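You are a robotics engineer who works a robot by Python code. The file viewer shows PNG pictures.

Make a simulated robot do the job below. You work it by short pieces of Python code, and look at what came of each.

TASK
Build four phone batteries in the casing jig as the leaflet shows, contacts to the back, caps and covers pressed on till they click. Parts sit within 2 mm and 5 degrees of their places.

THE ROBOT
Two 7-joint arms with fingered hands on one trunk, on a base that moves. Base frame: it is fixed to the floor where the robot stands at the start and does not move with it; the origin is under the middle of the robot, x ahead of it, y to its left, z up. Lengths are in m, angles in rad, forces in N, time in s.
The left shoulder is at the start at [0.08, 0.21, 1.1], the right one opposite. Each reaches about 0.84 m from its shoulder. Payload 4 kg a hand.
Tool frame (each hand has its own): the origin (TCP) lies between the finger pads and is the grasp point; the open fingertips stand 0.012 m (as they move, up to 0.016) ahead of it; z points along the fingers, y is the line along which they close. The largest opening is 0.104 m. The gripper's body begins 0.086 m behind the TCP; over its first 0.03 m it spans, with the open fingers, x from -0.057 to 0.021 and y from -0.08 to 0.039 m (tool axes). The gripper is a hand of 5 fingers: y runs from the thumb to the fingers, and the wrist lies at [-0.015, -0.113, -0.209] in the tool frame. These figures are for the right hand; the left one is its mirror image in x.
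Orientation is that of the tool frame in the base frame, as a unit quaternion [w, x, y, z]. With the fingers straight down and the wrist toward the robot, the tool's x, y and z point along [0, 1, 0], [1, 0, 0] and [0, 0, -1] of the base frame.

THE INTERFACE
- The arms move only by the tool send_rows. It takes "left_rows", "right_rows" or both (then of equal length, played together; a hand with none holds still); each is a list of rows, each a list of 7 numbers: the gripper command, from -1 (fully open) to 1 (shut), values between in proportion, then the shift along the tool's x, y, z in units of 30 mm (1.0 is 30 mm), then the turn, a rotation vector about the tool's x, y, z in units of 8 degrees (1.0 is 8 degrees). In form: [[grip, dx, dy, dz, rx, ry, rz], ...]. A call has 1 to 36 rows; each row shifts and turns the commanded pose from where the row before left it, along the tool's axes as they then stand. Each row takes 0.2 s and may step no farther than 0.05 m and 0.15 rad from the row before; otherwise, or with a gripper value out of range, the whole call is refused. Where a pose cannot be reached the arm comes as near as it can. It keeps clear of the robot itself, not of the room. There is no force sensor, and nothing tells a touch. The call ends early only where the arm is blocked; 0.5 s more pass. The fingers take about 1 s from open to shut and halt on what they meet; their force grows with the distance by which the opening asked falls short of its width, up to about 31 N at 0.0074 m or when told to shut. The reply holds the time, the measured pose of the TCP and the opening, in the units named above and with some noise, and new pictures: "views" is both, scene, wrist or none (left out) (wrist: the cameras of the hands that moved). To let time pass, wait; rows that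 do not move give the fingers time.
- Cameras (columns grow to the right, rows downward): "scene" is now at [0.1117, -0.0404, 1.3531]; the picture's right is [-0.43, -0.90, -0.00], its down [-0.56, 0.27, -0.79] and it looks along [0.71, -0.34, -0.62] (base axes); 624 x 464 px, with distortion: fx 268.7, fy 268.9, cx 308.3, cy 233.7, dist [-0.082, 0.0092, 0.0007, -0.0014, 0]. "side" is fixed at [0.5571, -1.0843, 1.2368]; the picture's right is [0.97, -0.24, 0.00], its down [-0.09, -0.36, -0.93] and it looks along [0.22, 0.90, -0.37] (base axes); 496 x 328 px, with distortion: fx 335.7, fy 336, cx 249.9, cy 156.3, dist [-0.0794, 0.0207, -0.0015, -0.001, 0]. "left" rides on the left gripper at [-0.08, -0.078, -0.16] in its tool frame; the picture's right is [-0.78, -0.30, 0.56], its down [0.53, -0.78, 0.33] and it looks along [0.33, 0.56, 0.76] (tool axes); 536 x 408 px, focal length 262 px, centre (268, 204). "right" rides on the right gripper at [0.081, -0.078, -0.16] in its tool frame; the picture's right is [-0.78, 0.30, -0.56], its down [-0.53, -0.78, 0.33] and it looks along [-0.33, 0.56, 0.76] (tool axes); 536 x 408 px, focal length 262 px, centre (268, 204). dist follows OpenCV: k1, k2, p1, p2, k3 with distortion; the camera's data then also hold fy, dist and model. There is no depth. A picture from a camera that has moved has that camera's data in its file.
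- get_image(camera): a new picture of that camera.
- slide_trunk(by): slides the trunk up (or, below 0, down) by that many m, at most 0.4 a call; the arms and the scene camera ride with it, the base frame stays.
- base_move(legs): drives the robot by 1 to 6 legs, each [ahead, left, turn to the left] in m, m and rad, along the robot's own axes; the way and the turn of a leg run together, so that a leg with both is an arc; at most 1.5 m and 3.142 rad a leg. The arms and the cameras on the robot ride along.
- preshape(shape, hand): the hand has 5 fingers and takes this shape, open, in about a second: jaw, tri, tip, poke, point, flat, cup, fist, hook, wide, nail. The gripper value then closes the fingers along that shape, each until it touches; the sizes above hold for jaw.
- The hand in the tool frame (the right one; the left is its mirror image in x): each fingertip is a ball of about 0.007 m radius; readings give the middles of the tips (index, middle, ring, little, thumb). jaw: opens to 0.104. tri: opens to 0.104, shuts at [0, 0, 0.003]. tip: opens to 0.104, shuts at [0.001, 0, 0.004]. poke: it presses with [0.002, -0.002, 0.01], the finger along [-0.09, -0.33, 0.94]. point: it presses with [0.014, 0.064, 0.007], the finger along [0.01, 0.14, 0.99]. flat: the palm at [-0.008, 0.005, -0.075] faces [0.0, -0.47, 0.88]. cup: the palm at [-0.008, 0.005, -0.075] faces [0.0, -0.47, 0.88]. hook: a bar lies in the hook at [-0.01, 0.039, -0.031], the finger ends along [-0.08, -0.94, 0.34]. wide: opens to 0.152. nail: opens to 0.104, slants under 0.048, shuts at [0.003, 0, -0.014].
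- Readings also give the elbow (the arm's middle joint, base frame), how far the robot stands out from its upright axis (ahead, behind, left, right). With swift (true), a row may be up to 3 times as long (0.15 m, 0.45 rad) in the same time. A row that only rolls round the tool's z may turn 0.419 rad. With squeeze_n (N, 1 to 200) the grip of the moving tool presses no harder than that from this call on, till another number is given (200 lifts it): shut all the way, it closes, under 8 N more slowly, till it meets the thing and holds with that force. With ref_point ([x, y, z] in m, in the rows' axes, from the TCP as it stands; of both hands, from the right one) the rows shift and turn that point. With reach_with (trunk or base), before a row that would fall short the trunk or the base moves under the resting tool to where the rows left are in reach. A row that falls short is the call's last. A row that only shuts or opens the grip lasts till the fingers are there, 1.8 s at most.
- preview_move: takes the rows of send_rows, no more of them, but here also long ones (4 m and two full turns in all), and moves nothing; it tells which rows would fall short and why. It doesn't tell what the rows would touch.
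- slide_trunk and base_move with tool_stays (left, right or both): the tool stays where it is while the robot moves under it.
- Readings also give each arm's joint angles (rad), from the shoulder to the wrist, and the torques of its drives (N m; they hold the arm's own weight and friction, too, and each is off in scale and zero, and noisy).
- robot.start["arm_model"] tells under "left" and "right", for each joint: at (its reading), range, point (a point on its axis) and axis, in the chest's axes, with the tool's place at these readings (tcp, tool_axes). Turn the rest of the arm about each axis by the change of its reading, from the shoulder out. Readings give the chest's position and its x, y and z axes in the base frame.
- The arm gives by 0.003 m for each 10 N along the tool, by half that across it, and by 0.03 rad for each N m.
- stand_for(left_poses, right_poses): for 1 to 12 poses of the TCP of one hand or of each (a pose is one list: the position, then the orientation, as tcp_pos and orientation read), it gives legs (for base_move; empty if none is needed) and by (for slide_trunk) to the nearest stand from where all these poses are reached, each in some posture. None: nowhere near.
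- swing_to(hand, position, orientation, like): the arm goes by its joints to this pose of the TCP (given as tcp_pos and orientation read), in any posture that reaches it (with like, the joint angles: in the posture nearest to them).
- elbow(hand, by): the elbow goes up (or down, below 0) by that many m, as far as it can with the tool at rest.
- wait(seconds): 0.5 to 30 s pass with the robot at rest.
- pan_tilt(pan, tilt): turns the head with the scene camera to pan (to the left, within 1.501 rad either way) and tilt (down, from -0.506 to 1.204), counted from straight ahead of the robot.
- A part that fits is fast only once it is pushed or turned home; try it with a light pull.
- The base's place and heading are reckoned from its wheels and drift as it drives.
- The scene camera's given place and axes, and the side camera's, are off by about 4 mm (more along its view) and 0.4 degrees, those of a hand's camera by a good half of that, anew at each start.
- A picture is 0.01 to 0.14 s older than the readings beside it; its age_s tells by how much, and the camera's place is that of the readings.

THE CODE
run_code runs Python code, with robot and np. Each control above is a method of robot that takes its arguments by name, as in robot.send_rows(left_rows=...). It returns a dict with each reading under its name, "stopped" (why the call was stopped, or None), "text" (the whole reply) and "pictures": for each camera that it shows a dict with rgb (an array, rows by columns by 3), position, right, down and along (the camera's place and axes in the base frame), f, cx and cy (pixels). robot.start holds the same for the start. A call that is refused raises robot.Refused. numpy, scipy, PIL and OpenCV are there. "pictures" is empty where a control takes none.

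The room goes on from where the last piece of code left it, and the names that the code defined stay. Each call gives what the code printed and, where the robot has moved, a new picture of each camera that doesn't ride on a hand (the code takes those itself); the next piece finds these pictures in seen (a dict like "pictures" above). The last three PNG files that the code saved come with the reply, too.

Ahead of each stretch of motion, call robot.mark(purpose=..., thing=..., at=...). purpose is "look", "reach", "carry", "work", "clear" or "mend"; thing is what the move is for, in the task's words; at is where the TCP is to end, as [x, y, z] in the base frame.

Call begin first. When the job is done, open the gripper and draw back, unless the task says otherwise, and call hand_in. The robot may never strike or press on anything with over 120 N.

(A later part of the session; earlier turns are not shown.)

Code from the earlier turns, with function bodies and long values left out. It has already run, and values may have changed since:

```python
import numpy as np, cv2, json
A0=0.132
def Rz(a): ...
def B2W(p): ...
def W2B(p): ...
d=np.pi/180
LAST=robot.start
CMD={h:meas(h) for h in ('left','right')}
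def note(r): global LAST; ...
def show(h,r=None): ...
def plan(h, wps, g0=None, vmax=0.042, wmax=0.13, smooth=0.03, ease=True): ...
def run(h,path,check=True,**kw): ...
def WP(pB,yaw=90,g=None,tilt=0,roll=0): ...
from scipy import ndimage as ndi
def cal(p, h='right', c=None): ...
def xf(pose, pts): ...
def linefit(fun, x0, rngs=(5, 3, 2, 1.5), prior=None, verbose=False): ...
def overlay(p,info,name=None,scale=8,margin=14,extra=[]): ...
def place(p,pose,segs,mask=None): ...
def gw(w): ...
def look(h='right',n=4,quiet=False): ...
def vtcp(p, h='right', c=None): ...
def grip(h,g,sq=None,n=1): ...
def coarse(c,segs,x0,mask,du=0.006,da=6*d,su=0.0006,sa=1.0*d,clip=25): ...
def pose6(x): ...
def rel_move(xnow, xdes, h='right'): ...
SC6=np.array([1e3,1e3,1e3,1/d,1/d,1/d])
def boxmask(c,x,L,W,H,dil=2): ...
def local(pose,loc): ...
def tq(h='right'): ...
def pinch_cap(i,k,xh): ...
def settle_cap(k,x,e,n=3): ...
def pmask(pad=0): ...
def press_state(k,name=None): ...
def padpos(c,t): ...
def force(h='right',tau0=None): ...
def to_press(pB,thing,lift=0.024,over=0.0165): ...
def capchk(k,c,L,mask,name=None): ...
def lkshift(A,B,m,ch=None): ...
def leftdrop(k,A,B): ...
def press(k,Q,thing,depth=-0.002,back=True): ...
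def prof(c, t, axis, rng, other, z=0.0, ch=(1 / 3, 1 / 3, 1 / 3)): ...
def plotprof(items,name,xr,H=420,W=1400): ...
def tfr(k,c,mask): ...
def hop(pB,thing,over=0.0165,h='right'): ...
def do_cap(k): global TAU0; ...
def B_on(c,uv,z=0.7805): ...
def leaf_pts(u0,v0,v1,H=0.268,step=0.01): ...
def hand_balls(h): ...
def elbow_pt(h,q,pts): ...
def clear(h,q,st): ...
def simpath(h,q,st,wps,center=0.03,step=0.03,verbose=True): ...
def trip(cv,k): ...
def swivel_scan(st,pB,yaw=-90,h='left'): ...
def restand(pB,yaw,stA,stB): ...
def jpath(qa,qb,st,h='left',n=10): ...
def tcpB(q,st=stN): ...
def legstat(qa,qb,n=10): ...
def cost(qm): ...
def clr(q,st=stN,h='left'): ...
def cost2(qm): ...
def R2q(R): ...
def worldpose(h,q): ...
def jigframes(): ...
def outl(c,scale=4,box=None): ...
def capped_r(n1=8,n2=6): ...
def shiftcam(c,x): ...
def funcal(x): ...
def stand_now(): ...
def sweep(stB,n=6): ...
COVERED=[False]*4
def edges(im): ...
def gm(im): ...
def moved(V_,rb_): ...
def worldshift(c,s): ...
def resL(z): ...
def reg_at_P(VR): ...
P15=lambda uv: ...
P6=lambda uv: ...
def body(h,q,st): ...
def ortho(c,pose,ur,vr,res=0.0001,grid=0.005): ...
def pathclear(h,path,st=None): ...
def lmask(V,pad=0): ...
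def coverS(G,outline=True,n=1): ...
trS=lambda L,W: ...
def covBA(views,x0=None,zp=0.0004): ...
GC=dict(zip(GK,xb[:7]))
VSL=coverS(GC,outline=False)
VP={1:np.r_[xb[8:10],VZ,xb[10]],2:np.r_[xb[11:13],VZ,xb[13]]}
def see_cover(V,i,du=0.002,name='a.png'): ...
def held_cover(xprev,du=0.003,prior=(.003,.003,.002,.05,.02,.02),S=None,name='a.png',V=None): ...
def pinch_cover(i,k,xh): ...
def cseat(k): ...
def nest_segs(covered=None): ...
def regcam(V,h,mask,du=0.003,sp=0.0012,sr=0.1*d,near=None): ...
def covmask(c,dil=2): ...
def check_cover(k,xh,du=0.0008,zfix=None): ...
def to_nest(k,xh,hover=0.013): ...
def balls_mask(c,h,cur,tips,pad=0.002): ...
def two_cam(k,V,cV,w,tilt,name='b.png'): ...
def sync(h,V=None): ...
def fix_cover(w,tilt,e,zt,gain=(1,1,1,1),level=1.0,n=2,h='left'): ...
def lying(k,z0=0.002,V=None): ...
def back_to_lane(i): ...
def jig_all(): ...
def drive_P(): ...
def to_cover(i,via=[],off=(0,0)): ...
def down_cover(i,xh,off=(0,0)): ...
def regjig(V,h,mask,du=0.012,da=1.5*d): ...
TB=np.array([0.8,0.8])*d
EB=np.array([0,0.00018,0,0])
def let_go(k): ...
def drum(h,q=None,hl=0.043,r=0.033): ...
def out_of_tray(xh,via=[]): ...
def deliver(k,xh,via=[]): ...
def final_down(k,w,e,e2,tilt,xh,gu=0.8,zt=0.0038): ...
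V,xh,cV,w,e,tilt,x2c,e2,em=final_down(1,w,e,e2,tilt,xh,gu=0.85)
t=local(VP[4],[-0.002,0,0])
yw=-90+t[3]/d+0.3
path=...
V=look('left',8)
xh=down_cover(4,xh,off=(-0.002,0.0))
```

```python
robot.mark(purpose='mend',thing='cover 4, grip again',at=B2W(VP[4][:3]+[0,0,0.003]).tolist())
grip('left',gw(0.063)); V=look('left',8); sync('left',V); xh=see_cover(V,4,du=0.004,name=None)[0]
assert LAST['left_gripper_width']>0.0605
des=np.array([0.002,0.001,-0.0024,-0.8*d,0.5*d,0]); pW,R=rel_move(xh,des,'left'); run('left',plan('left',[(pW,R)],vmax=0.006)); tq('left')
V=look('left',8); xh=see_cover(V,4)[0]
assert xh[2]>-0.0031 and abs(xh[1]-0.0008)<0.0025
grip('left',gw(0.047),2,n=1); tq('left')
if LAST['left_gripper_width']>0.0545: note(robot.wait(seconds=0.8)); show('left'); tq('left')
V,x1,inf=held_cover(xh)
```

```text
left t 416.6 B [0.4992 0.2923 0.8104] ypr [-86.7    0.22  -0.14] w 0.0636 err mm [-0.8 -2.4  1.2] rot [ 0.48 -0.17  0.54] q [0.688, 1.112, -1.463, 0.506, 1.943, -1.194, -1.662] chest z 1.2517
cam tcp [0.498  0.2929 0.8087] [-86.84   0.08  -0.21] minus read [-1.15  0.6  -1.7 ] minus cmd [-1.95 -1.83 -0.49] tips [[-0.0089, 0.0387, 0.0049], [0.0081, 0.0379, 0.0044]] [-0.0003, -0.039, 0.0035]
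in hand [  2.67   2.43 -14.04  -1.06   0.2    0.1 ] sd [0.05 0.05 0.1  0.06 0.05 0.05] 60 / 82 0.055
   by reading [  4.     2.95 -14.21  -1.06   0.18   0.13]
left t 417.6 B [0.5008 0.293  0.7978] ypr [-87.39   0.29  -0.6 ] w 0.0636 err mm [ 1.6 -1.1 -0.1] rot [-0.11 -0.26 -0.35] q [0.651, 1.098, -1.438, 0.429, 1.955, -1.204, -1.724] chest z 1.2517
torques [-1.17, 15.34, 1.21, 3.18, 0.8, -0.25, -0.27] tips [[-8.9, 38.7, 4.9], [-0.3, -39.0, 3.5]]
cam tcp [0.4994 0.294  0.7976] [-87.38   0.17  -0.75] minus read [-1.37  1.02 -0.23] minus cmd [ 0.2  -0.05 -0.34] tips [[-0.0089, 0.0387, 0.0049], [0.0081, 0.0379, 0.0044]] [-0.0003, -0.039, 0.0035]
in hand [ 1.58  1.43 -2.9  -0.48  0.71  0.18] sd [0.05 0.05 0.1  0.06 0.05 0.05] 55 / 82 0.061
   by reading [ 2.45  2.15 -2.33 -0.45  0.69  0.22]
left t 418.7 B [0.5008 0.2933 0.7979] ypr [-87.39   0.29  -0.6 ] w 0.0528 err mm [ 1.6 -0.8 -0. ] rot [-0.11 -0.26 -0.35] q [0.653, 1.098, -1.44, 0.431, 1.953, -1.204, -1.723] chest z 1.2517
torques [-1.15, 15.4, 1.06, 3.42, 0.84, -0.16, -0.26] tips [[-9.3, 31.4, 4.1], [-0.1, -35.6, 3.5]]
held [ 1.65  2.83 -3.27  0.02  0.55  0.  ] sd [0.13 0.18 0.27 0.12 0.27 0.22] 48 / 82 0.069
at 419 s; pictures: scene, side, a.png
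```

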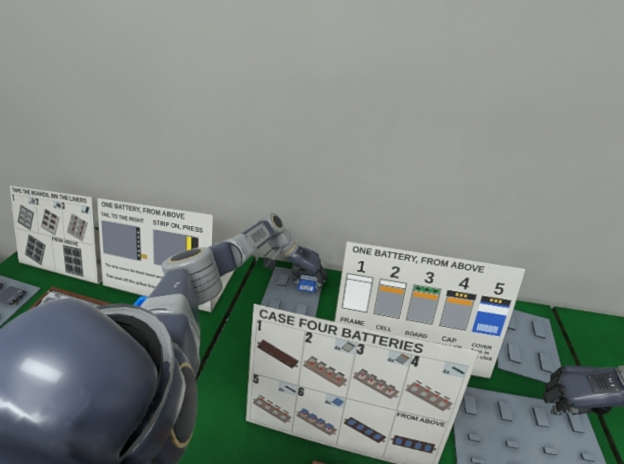

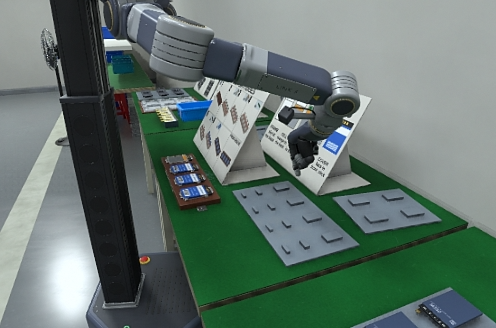

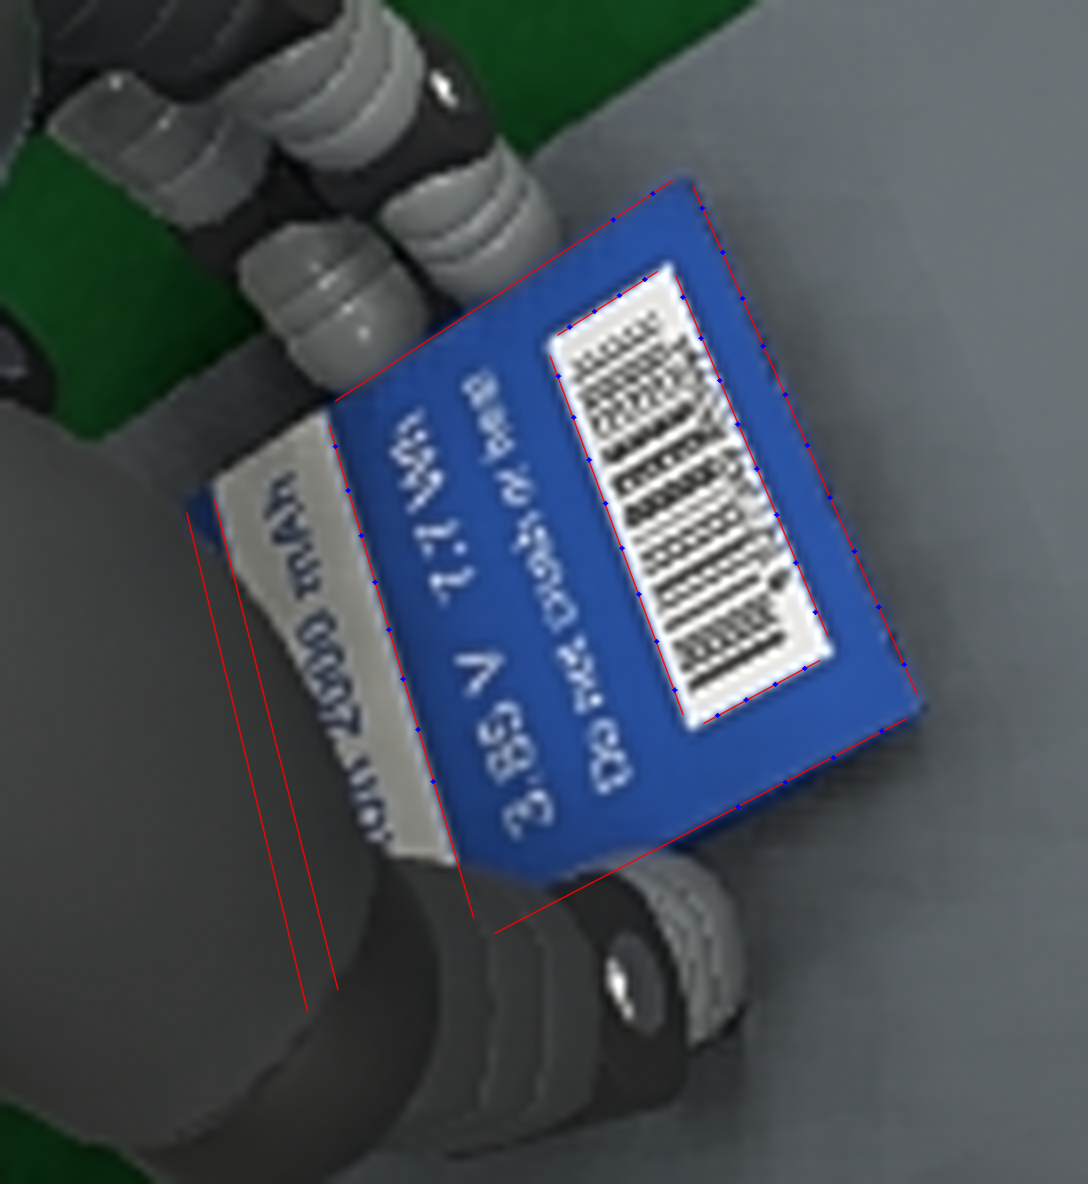

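```python
robot.mark(purpose='carry',thing='cover 4 to frame 1',at=B2W(cseat(0)[:3]+[0,0,0.006]).tolist())
p,R=CMD['left']; run('left',[(p+[0,0,z],R,gw(0.047)) for z in (0.002,0.006,0.012)],check=False); tq('left')
V,xh,inf=held_cover(x1); assert inf['n']>=30 and LAST['left_gripper_width']>0.049 and xh[2]>-0.0039,'hold'
V,xh,cV,w,e,tilt,x2c,e2=deliver(0,xh,[WP([0.492,0.299,0.823],-87.5,roll=-0.6),WP([0.41,0.345,0.826],-88,roll=-0.6)])
```

```text
left t 419.8 B [0.5003 0.2932 0.8104] ypr [-87.39   0.29  -0.6 ] w 0.0523 err mm [ 1.1 -0.9  0.5] rot [-0.11 -0.26 -0.35] q [0.681, 1.11, -1.442, 0.487, 1.939, -1.21, -1.684] chest z 1.2517
torques [-1.19, 16.07, 1.74, 3.07, 0.83, -0.14, -0.23] tips [[-9.6, 30.8, 3.7], [-0.1, -35.6, 3.5]]
held [ 1.69  2.78 -3.44 -0.38  0.48  0.12] sd [0.13 0.18 0.27 0.12 0.27 0.22] 48 / 82 0.077
clearance 0.041 ('wrist', 'L3') joint margin 0.37 end q [ 1.5   1.03 -1.61  1.17  1.74 -1.39 -1.72]
left t 422.2 B [0.3357 0.447  0.8256] ypr [-89.92  -0.07  -0.91] w 0.0523 err mm [ 0.7 -0.  -0.4] rot [-0.41  0.06  0.08] q [1.489, 1.08, -1.689, 1.154, 1.838, -1.333, -1.742] chest z 1.2497
held [ 1.3   3.27 -2.53 -0.3   0.87  0.39] sd [0.2  0.27 0.4  0.2  0.4  0.32] 48 / 82 0.135
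(np.float64(0.039), 'hand', 'L1', 'left', np.float64(0.83))
left t 424.5 B [0.0987 0.4453 0.8246] ypr [-90.15   0.18  -0.7 ] w 0.0523 err mm [ 0.7 -0.  -0.4] rot [-0.41  0.07  0.08] q [1.492, 1.08, -1.689, 1.159, 1.834, -1.33, -1.74] chest z 1.2517
right t 424.5 B [-0.0236 -0.3044  0.8986] ypr [90.2  -0.11  0.01] w 0.0002 err mm [ 0.3  3.4 -1.4] rot [ 0.07 -0.17 -0.1 ] q [1.04, 1.368, -1.792, 1.028, 2.136, -1.475, -1.943] chest z 1.2517
base B [-0.379  0.145  0.   ] -15.053929445434978
held [ 1.24  3.39 -2.4  -0.2   1.    0.55] sd [0.16 0.22 0.32 0.15 0.32 0.25] 48 / 82 0.114
right jig shift [ 1.56  1.14 -1.64] turn 0.05 251 / 288 0.25
424.5 [-0.3805  0.1441 -0.2635  1.2517]
left t 424.5 B [0.0974 0.4441 0.8246] ypr [-90.2    0.18  -0.7 ] w 0.0523 err mm [ 0.7 -0.  -0.4] rot [-0.41  0.07  0.08] q [1.492, 1.08, -1.689, 1.159, 1.834, -1.33, -1.74] chest z 1.2517
held [ 1.1   3.69 -2.01 -0.1   1.29  1.07] sd [0.03 0.08 0.03 0.17 0.19 0.18] 32 / 44 0.128
clearance 0.046 ('hand', 'L1') joint margin 0.08 end q [ 1.18  0.74 -1.92  1.77  1.07 -0.94 -0.66]
left t 428.4 B [-0.0091  0.12    0.8174] ypr [-90.2    0.19  -0.59] w 0.0505 err mm [ 2.5 -1.5  0.5] rot [ 0.01  0.01 -0.34] q [1.18, 0.74, -1.909, 1.773, 1.08, -0.948, -0.674] chest z 1.2494
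held [ 1.57  3.52 -2.02  0.45  2.31  1.48] sd [0.02 0.07 0.02 0.14 0.17 0.14] 32 / 44 0.108
regcam left [-2.03  0.61  1.48  0.1  -0.03 -0.03] sd [0.13 0.15 0.39] 50 0.241
cover - seat [ 3.91 -2.08 11.6   0.14] tilt rx,ry [1.7  1.37] tcp over rim 13.65 w 0.0505
regcam right [-0.99 -5.69  0.2   0.01 -0.03 -0.04] sd [0.34 1.31 0.68] 35 0.22
two cameras: cover - seat [ 3.59 -1.65 12.23  0.29] tilt [1.96 1.84] sd [0.06 0.1  0.1  0.2  0.19 0.18] 39 0.159
at 428 s; pictures: scene, side, a.png, b.png
```

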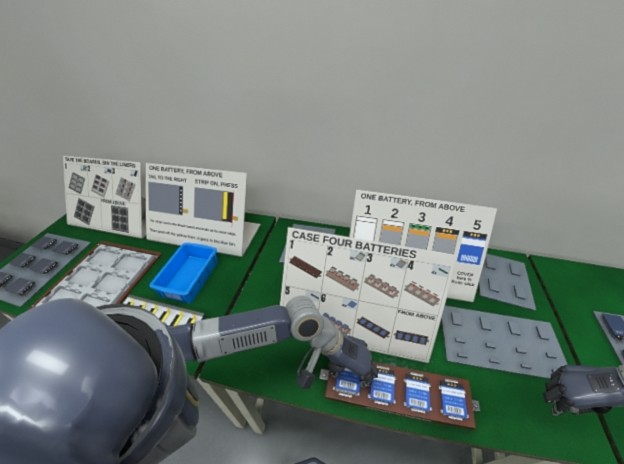

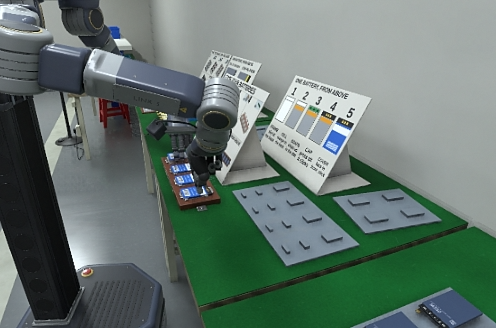

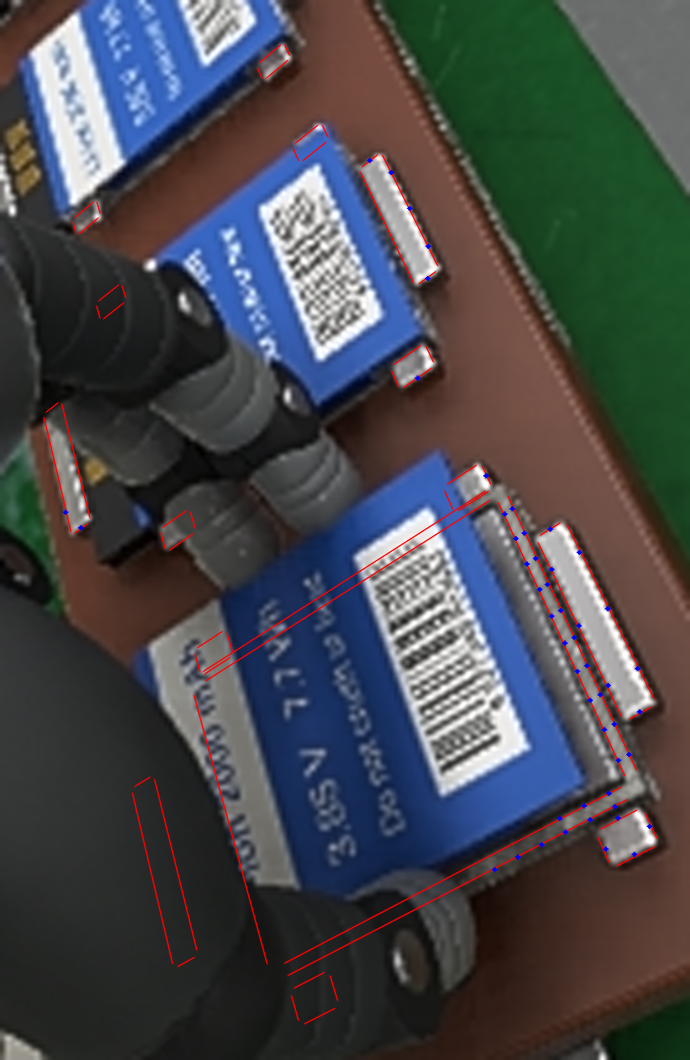

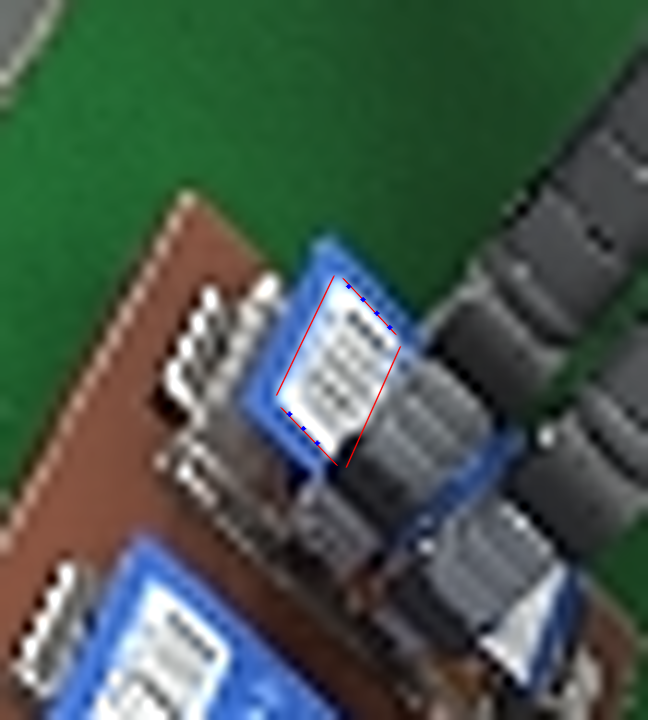

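```python
em=(e+e2)/2-EB; fix_cover(w,(tilt+x2c[4:])/2-TB,em,0.006,gain=(0.95,0.8,1,0.9),level=0.7,n=3)
V,xh,cV,w,e,tilt=check_cover(0,xh); x2c,e2=two_cam(0,V,cV,w,tilt)
```

```text
left t 429.2 B [-0.0125  0.1222  0.8114] ypr [-89.96   0.74  -0.97] w 0.0505 err mm [ 1.4  0.4 -0.2] rot [ 0.39 -0.04  0.4 ] q [1.213, 0.733, -1.948, 1.775, 1.066, -0.922, -0.691] chest z 1.2494
held [ 1.57  3.56 -2.02  0.52  2.42  1.55] sd [0.02 0.06 0.02 0.12 0.13 0.11] 32 / 44 0.091
regcam left [-1.2   0.39  1.18  0.22 -0.03  0.01] sd [0.21 0.24 0.58] 16 0.222
cover - seat [0.43 0.6  6.15 0.24] tilt rx,ry [1.45 0.8 ] tcp over rim 8.21 w 0.0505
regcam right [-0.89 -4.4  -0.63  0.2  -0.01 -0.01] sd [0.32 1.06 0.57] 29 0.184
two cameras: cover - seat [0.45 0.58 6.09 0.23] tilt [1.39 0.82] sd [0.04 0.06 0.07 0.12 0.1  0.09] 38 0.086
at 429 s; pictures: scene, side, a.png, b.png
```

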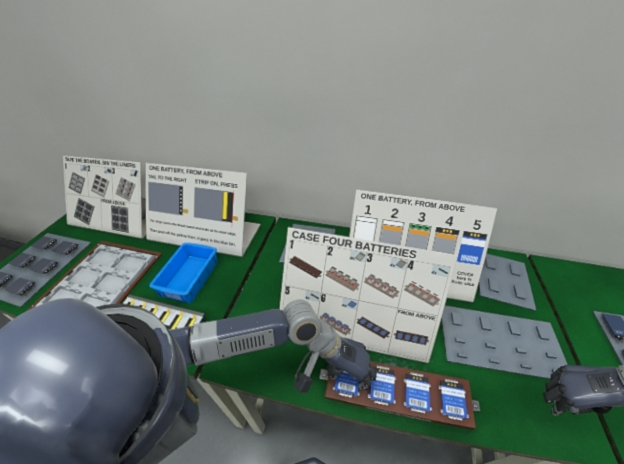

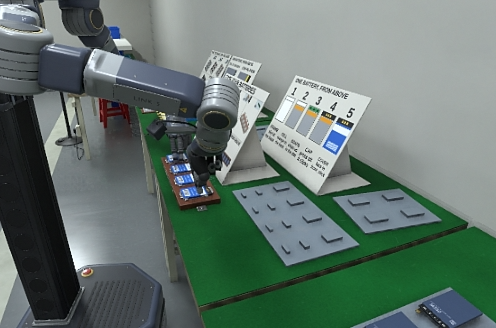

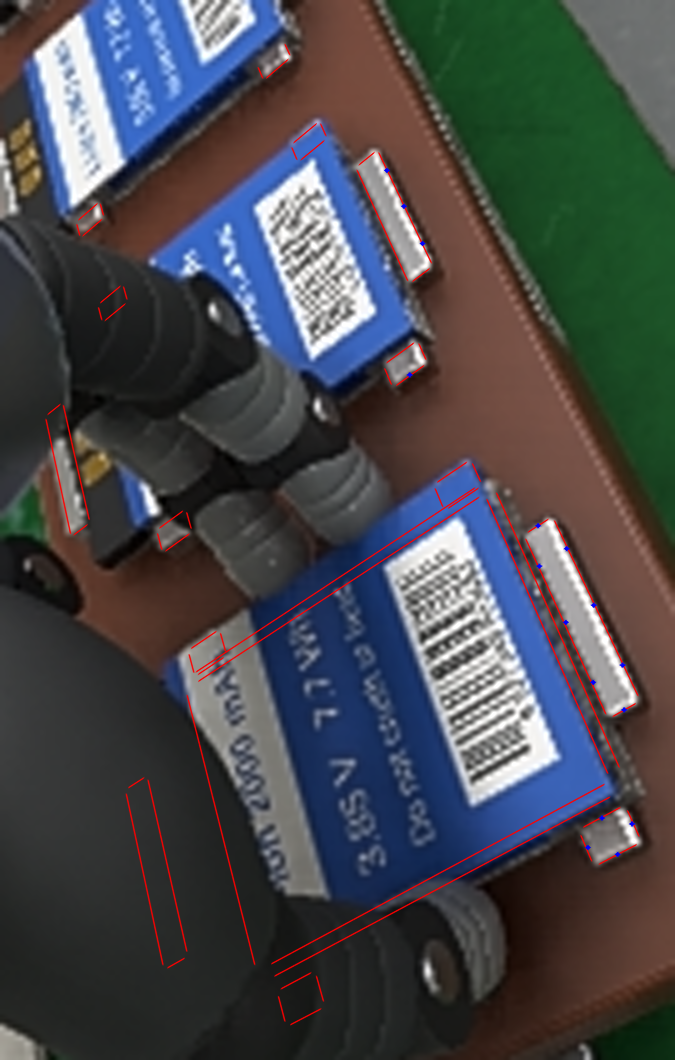

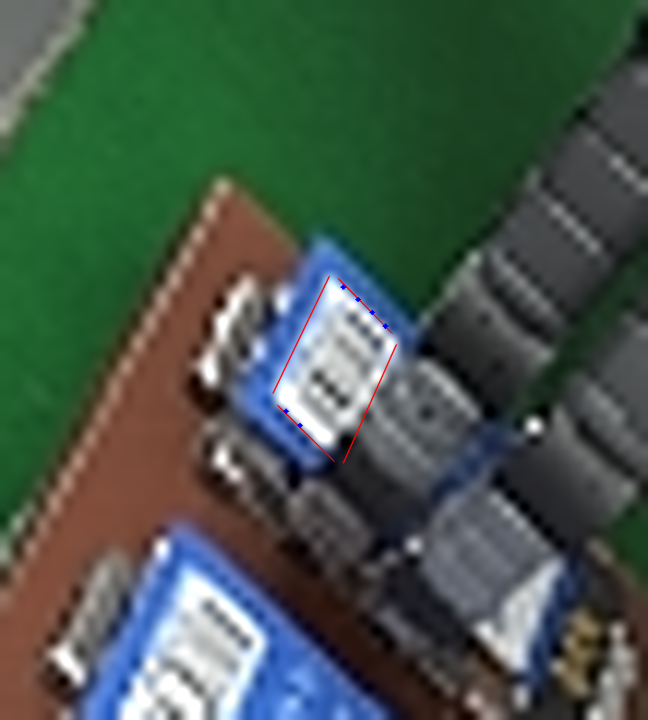

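```python
CPOSE={1:cseat(1)+[0.00022,0.00011,0.00225,0],2:cseat(2)+[0.00029,0.0,0.00225,-0.3*d],3:cseat(3)+[0.00003,0.0002,0.00222,0.2*d]}
def regcam(V,h,mask,du=0.003,sp=0.0012,sr=0.1*d,near=None,span=0.23,cmask=None):
    c=cal(V,h); cen=W2B(vtcp(c,h)[0]) if near is None else near; segs=[(s[0]-cen,s[1]-cen)+tuple(s[2:]) for s in nest_segs() if abs(s[0][1]-cen[1])<span]; segs2=[]
    for k,t in CPOSE.items():
        if abs(t[1]-cen[1])<span: A=W2B(xf(t,[s[0] for s in VSL])); B=W2B(xf(t,[s[1] for s in VSL])); segs2+=[(A[i]-cen,B[i]-cen)+tuple(s[2:]) for i,s in enumerate(VSL)]
    m2=mask&~ndi.binary_dilation(covmask(c),iterations=0+1) if cmask is None else cmask
    if cmask is None: m2=m2|(lmask(V,2) if h=='left' else HM_R)
    x0=np.r_[cen,0,0,0]; x1=coarse(c,segs,x0,mask,du,0.) if du else x0
    x,info=linefit(lambda x:place(c,x,segs,mask)+(place(c,x,segs2,m2) if segs2 else []),x1,rngs=(1.3,1.0,0.9),prior=np.array([sp*2,sp*2,sp,3*sr,sr,sr])*0.7)
    M=Rz(A0)@pose6(x).T@Rz(-A0); q=dict(c); q['position']=B2W(cen)+M@(c['position']-B2W(x[:3]))
    for k in ('right','down','along'): q[k]=M@c[k]
    print('regcam',h,((x-x0)*SC6).round(2),'sd',(info['sd'][:3]*1e3).round(2),info['n'],info['rms']); return q,info
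def two_cam(k,V,cV,w,tilt,name='b.png'):
    global HM_R
    VR=look('right',8,quiet=True); cur=vtcp(cV,'left'); hm=balls_mask(cal(VR),'left',cur,V['tips'],0.001)|pmask(1); HM_R=hm
    cr,inf=regcam(VR,'right',hm|boxmask(cal(VR),w,0.066,0.056,0.004,2)|covmask(cal(VR)),near=cseat(k)[:3]+[0,-0.03,0],du=0.002)
    S=coverS(GC); x0=np.r_[w,tilt]; mL_=lmask(V,1)
    x,i=linefit(lambda x:place(cV,x,VSL,mL_)+place(cr,x,S[:24],hm),x0,rngs=(1.5,1.0),prior=np.array([.002,.002,.002,.02,.004,.004]))
    e=x[:4]-cseat(k); print('two cameras: cover - seat',(e*SC6[:4]).round(2),'tilt',(x[4:]/d).round(2),'sd',(i['sd']*SC6).round(2),i['n'],i['rms'])
    if name: overlay(cr,i,name,scale=12,margin=22)
    return x,e
V,xh,cV,w,e,tilt=check_cover(0,xh); x2c,e2=two_cam(0,V,cV,w,tilt)
```

```text
held [ 1.57  3.57 -2.02  0.55  2.46  1.57] sd [0.02 0.06 0.02 0.12 0.13 0.11] 32 / 44 0.095
regcam left [-1.2   0.57  1.57  0.2  -0.02  0.4 ] sd [0.08 0.11 0.2 ] 83 0.145
cover - seat [0.46 0.43 5.78 0.29] tilt rx,ry [1.48 0.42] tcp over rim 7.83 w 0.0505
regcam right [ 0.11  0.23 -2.7   0.03  0.    0.1 ] sd [0.15 0.49 0.32] 185 0.211
two cameras: cover - seat [0.36 0.55 5.97 0.31] tilt [1.5  0.54] sd [0.04 0.06 0.07 0.13 0.11 0.1 ] 39 0.11
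at 429 s; pictures: a.png, b.png
```

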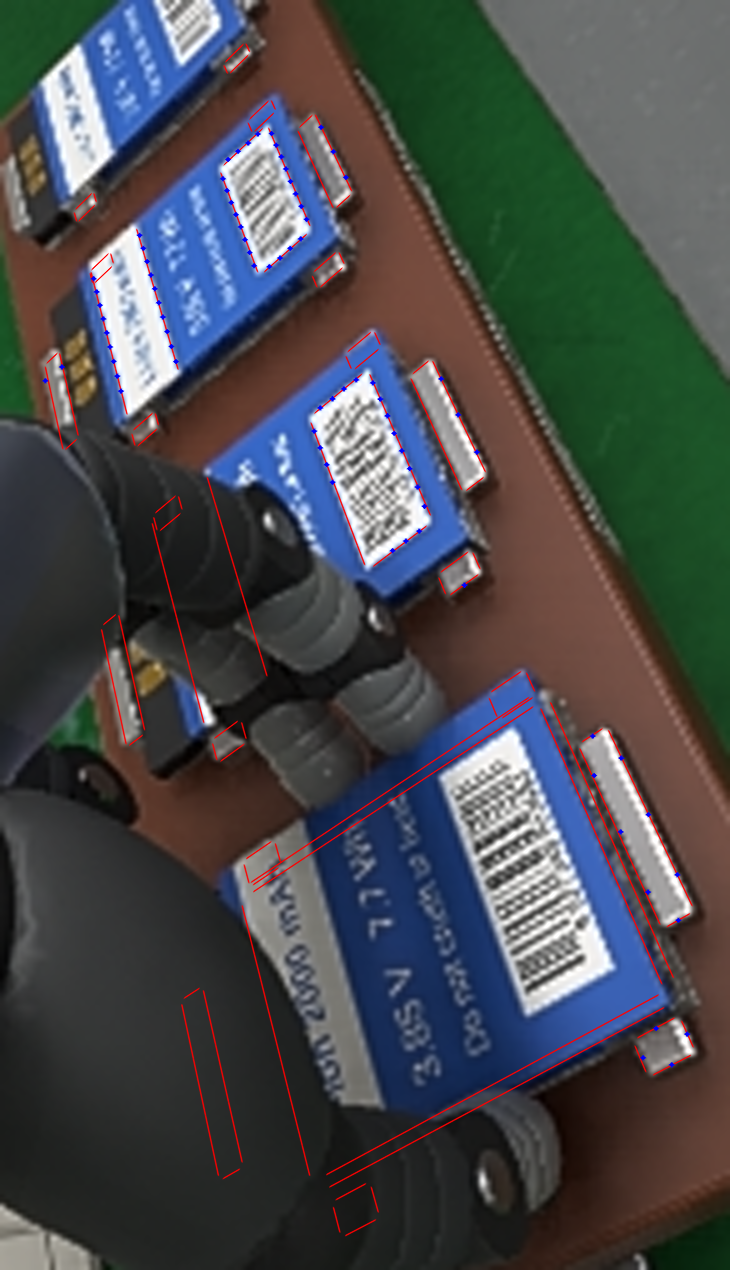

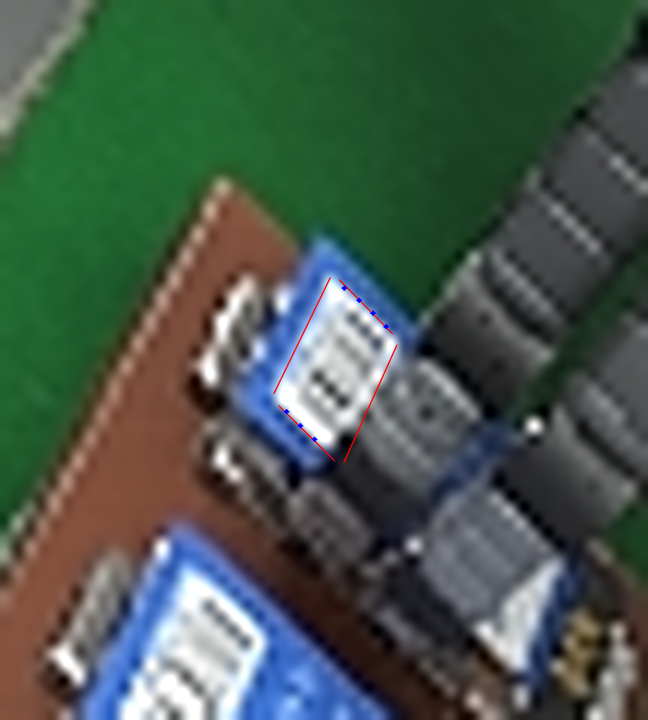

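```python
robot.mark(purpose='carry',thing='last cover onto frame 1',at=(CMD['left'][0]-[0,0,0.002]).tolist())
V,xh,cV,w,e,tilt,x2c,e2,em=final_down(0,w,e,e2,tilt,xh)
print(em, EB)
```

```text
left t 429.9 B [-0.0132  0.1223  0.8083] ypr [-89.96   0.74  -0.86] w 0.0505 err mm [ 1.   0.7 -1.2] rot [ 0.51 -0.05  0.4 ] q [1.213, 0.728, -1.951, 1.77, 1.063, -0.916, -0.693] chest z 1.2494
torques [-1.34, 5.87, 1.92, 6.08, 0.49, 0.54, -0.25] tips [[-8.1, 31.2, 4.0], [-0.1, -35.6, 3.5]]
held [ 1.77  3.65 -2.03  0.52  2.46  2.01] sd [0.03 0.08 0.03 0.16 0.16 0.15] 32 / 44 0.125
regcam left [-1.75  0.82  0.72  0.11 -0.01  0.17] sd [0.07 0.11 0.17] 82 0.128
cover - seat [-0.11  0.05  3.9   0.31] tilt rx,ry [1.54 1.12] tcp over rim 5.96 w 0.0505
regcam right [-0.07  0.07 -2.19  0.07  0.09  0.12] sd [0.17 0.62 0.36] 179 0.221
two cameras: cover - seat [ 0.05 -0.12  3.57  0.3 ] tilt [1.47 1.05] sd [0.04 0.06 0.06 0.12 0.1  0.09] 38 0.084
mean [-0.   -0.24  3.68  0.31]
[-0.00000232 -0.00024114  0.00368221  0.00533086] [0.      0.00018 0.      0.     ]
at 430 s; pictures: scene, side, a.png, b.png
```

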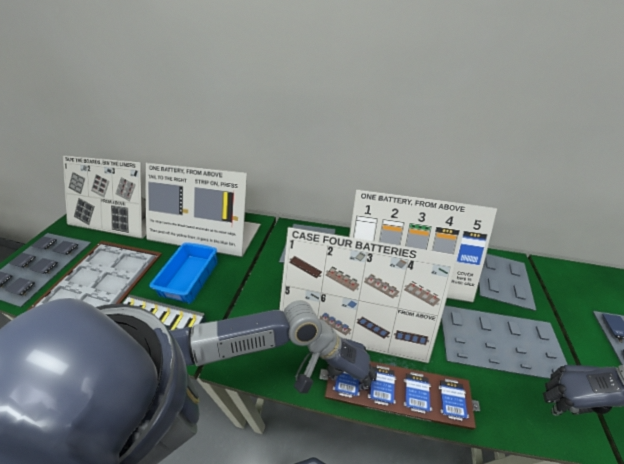

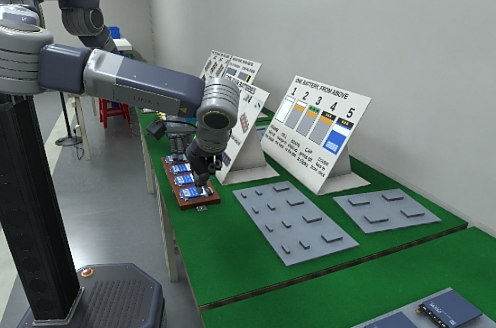

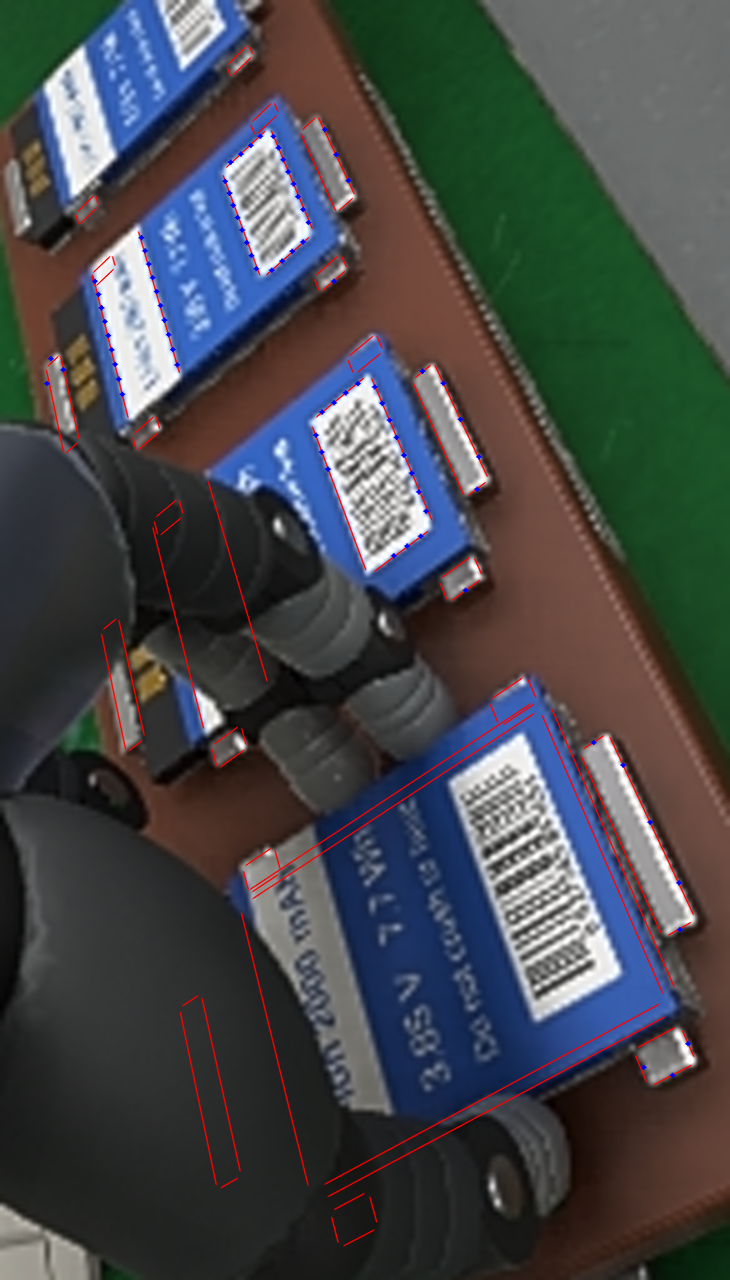

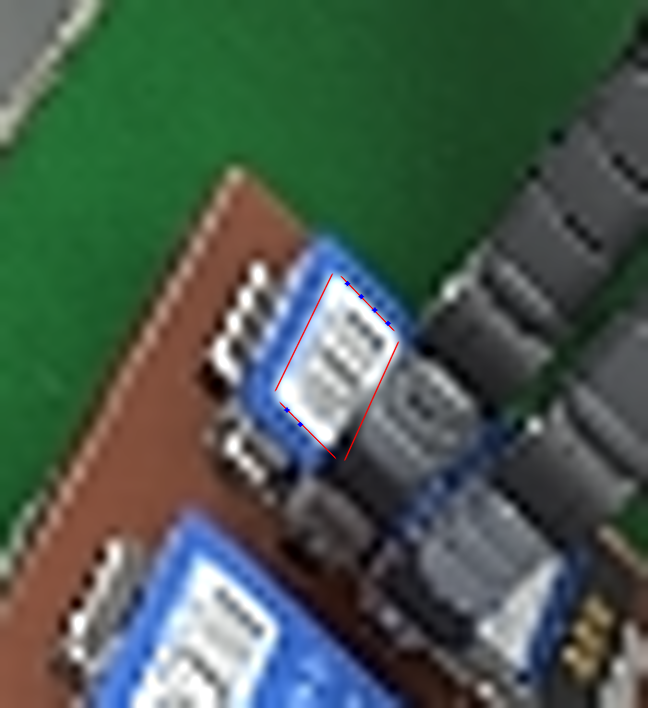

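```python
assert abs(em[1])<0.00036 and -0.0008<em[0]<0.00035
LG=let_go(0); print(LG); print(CPOSE, COVERED)
```

```text
left t 431.2 B [-0.0133  0.1221  0.8085] ypr [-89.96   0.74  -0.97] w 0.0636 err mm [ 0.8  0.5 -1. ] rot [ 0.39 -0.04  0.4 ] q [1.213, 0.728, -1.951, 1.77, 1.063, -0.916, -0.691] chest z 1.2494
regcam left [-1.79  0.83  0.75  0.11 -0.02  0.25] sd [0.06 0.1  0.14] 77 0.106
lying [-10.18 125.1  804.39   0.81   0.42   0.14] sd [0.02 0.06 0.02 0.13 0.16 0.12] 33 / 44 0.108
at nominal height: cover - seat [ 0.37 -0.02  1.99  0.77] tilt [0.42 0.14]
regcam right [-0.05  0.08 -2.12  0.08  0.11  0.16] sd [0.17 0.63 0.35] 178 0.214
two cameras: cover - seat [ 0.42 -0.05  1.89  0.82] tilt [0.49 0.15] sd [0.03 0.05 0.06 0.11 0.1  0.09] 40 0.079
(array([-0.01012688,  0.12507362,  0.80429308,  0.01495064,  0.0085422 ,  0.00256811]), array([ 0.00041661, -0.0000456 ,  0.00189308,  0.0142525 ]))
{1: array([-0.00923775,  0.04035569,  0.80465   ,  0.00488692]), 2: array([-0.00975209, -0.04396904,  0.80465   , -0.0005236 ]), 3: array([-0.00912642, -0.12886608,  0.80462   ,  0.00837758])} [False, True, True, True]
at 431 s; pictures: scene, side, a.png, b.png
```

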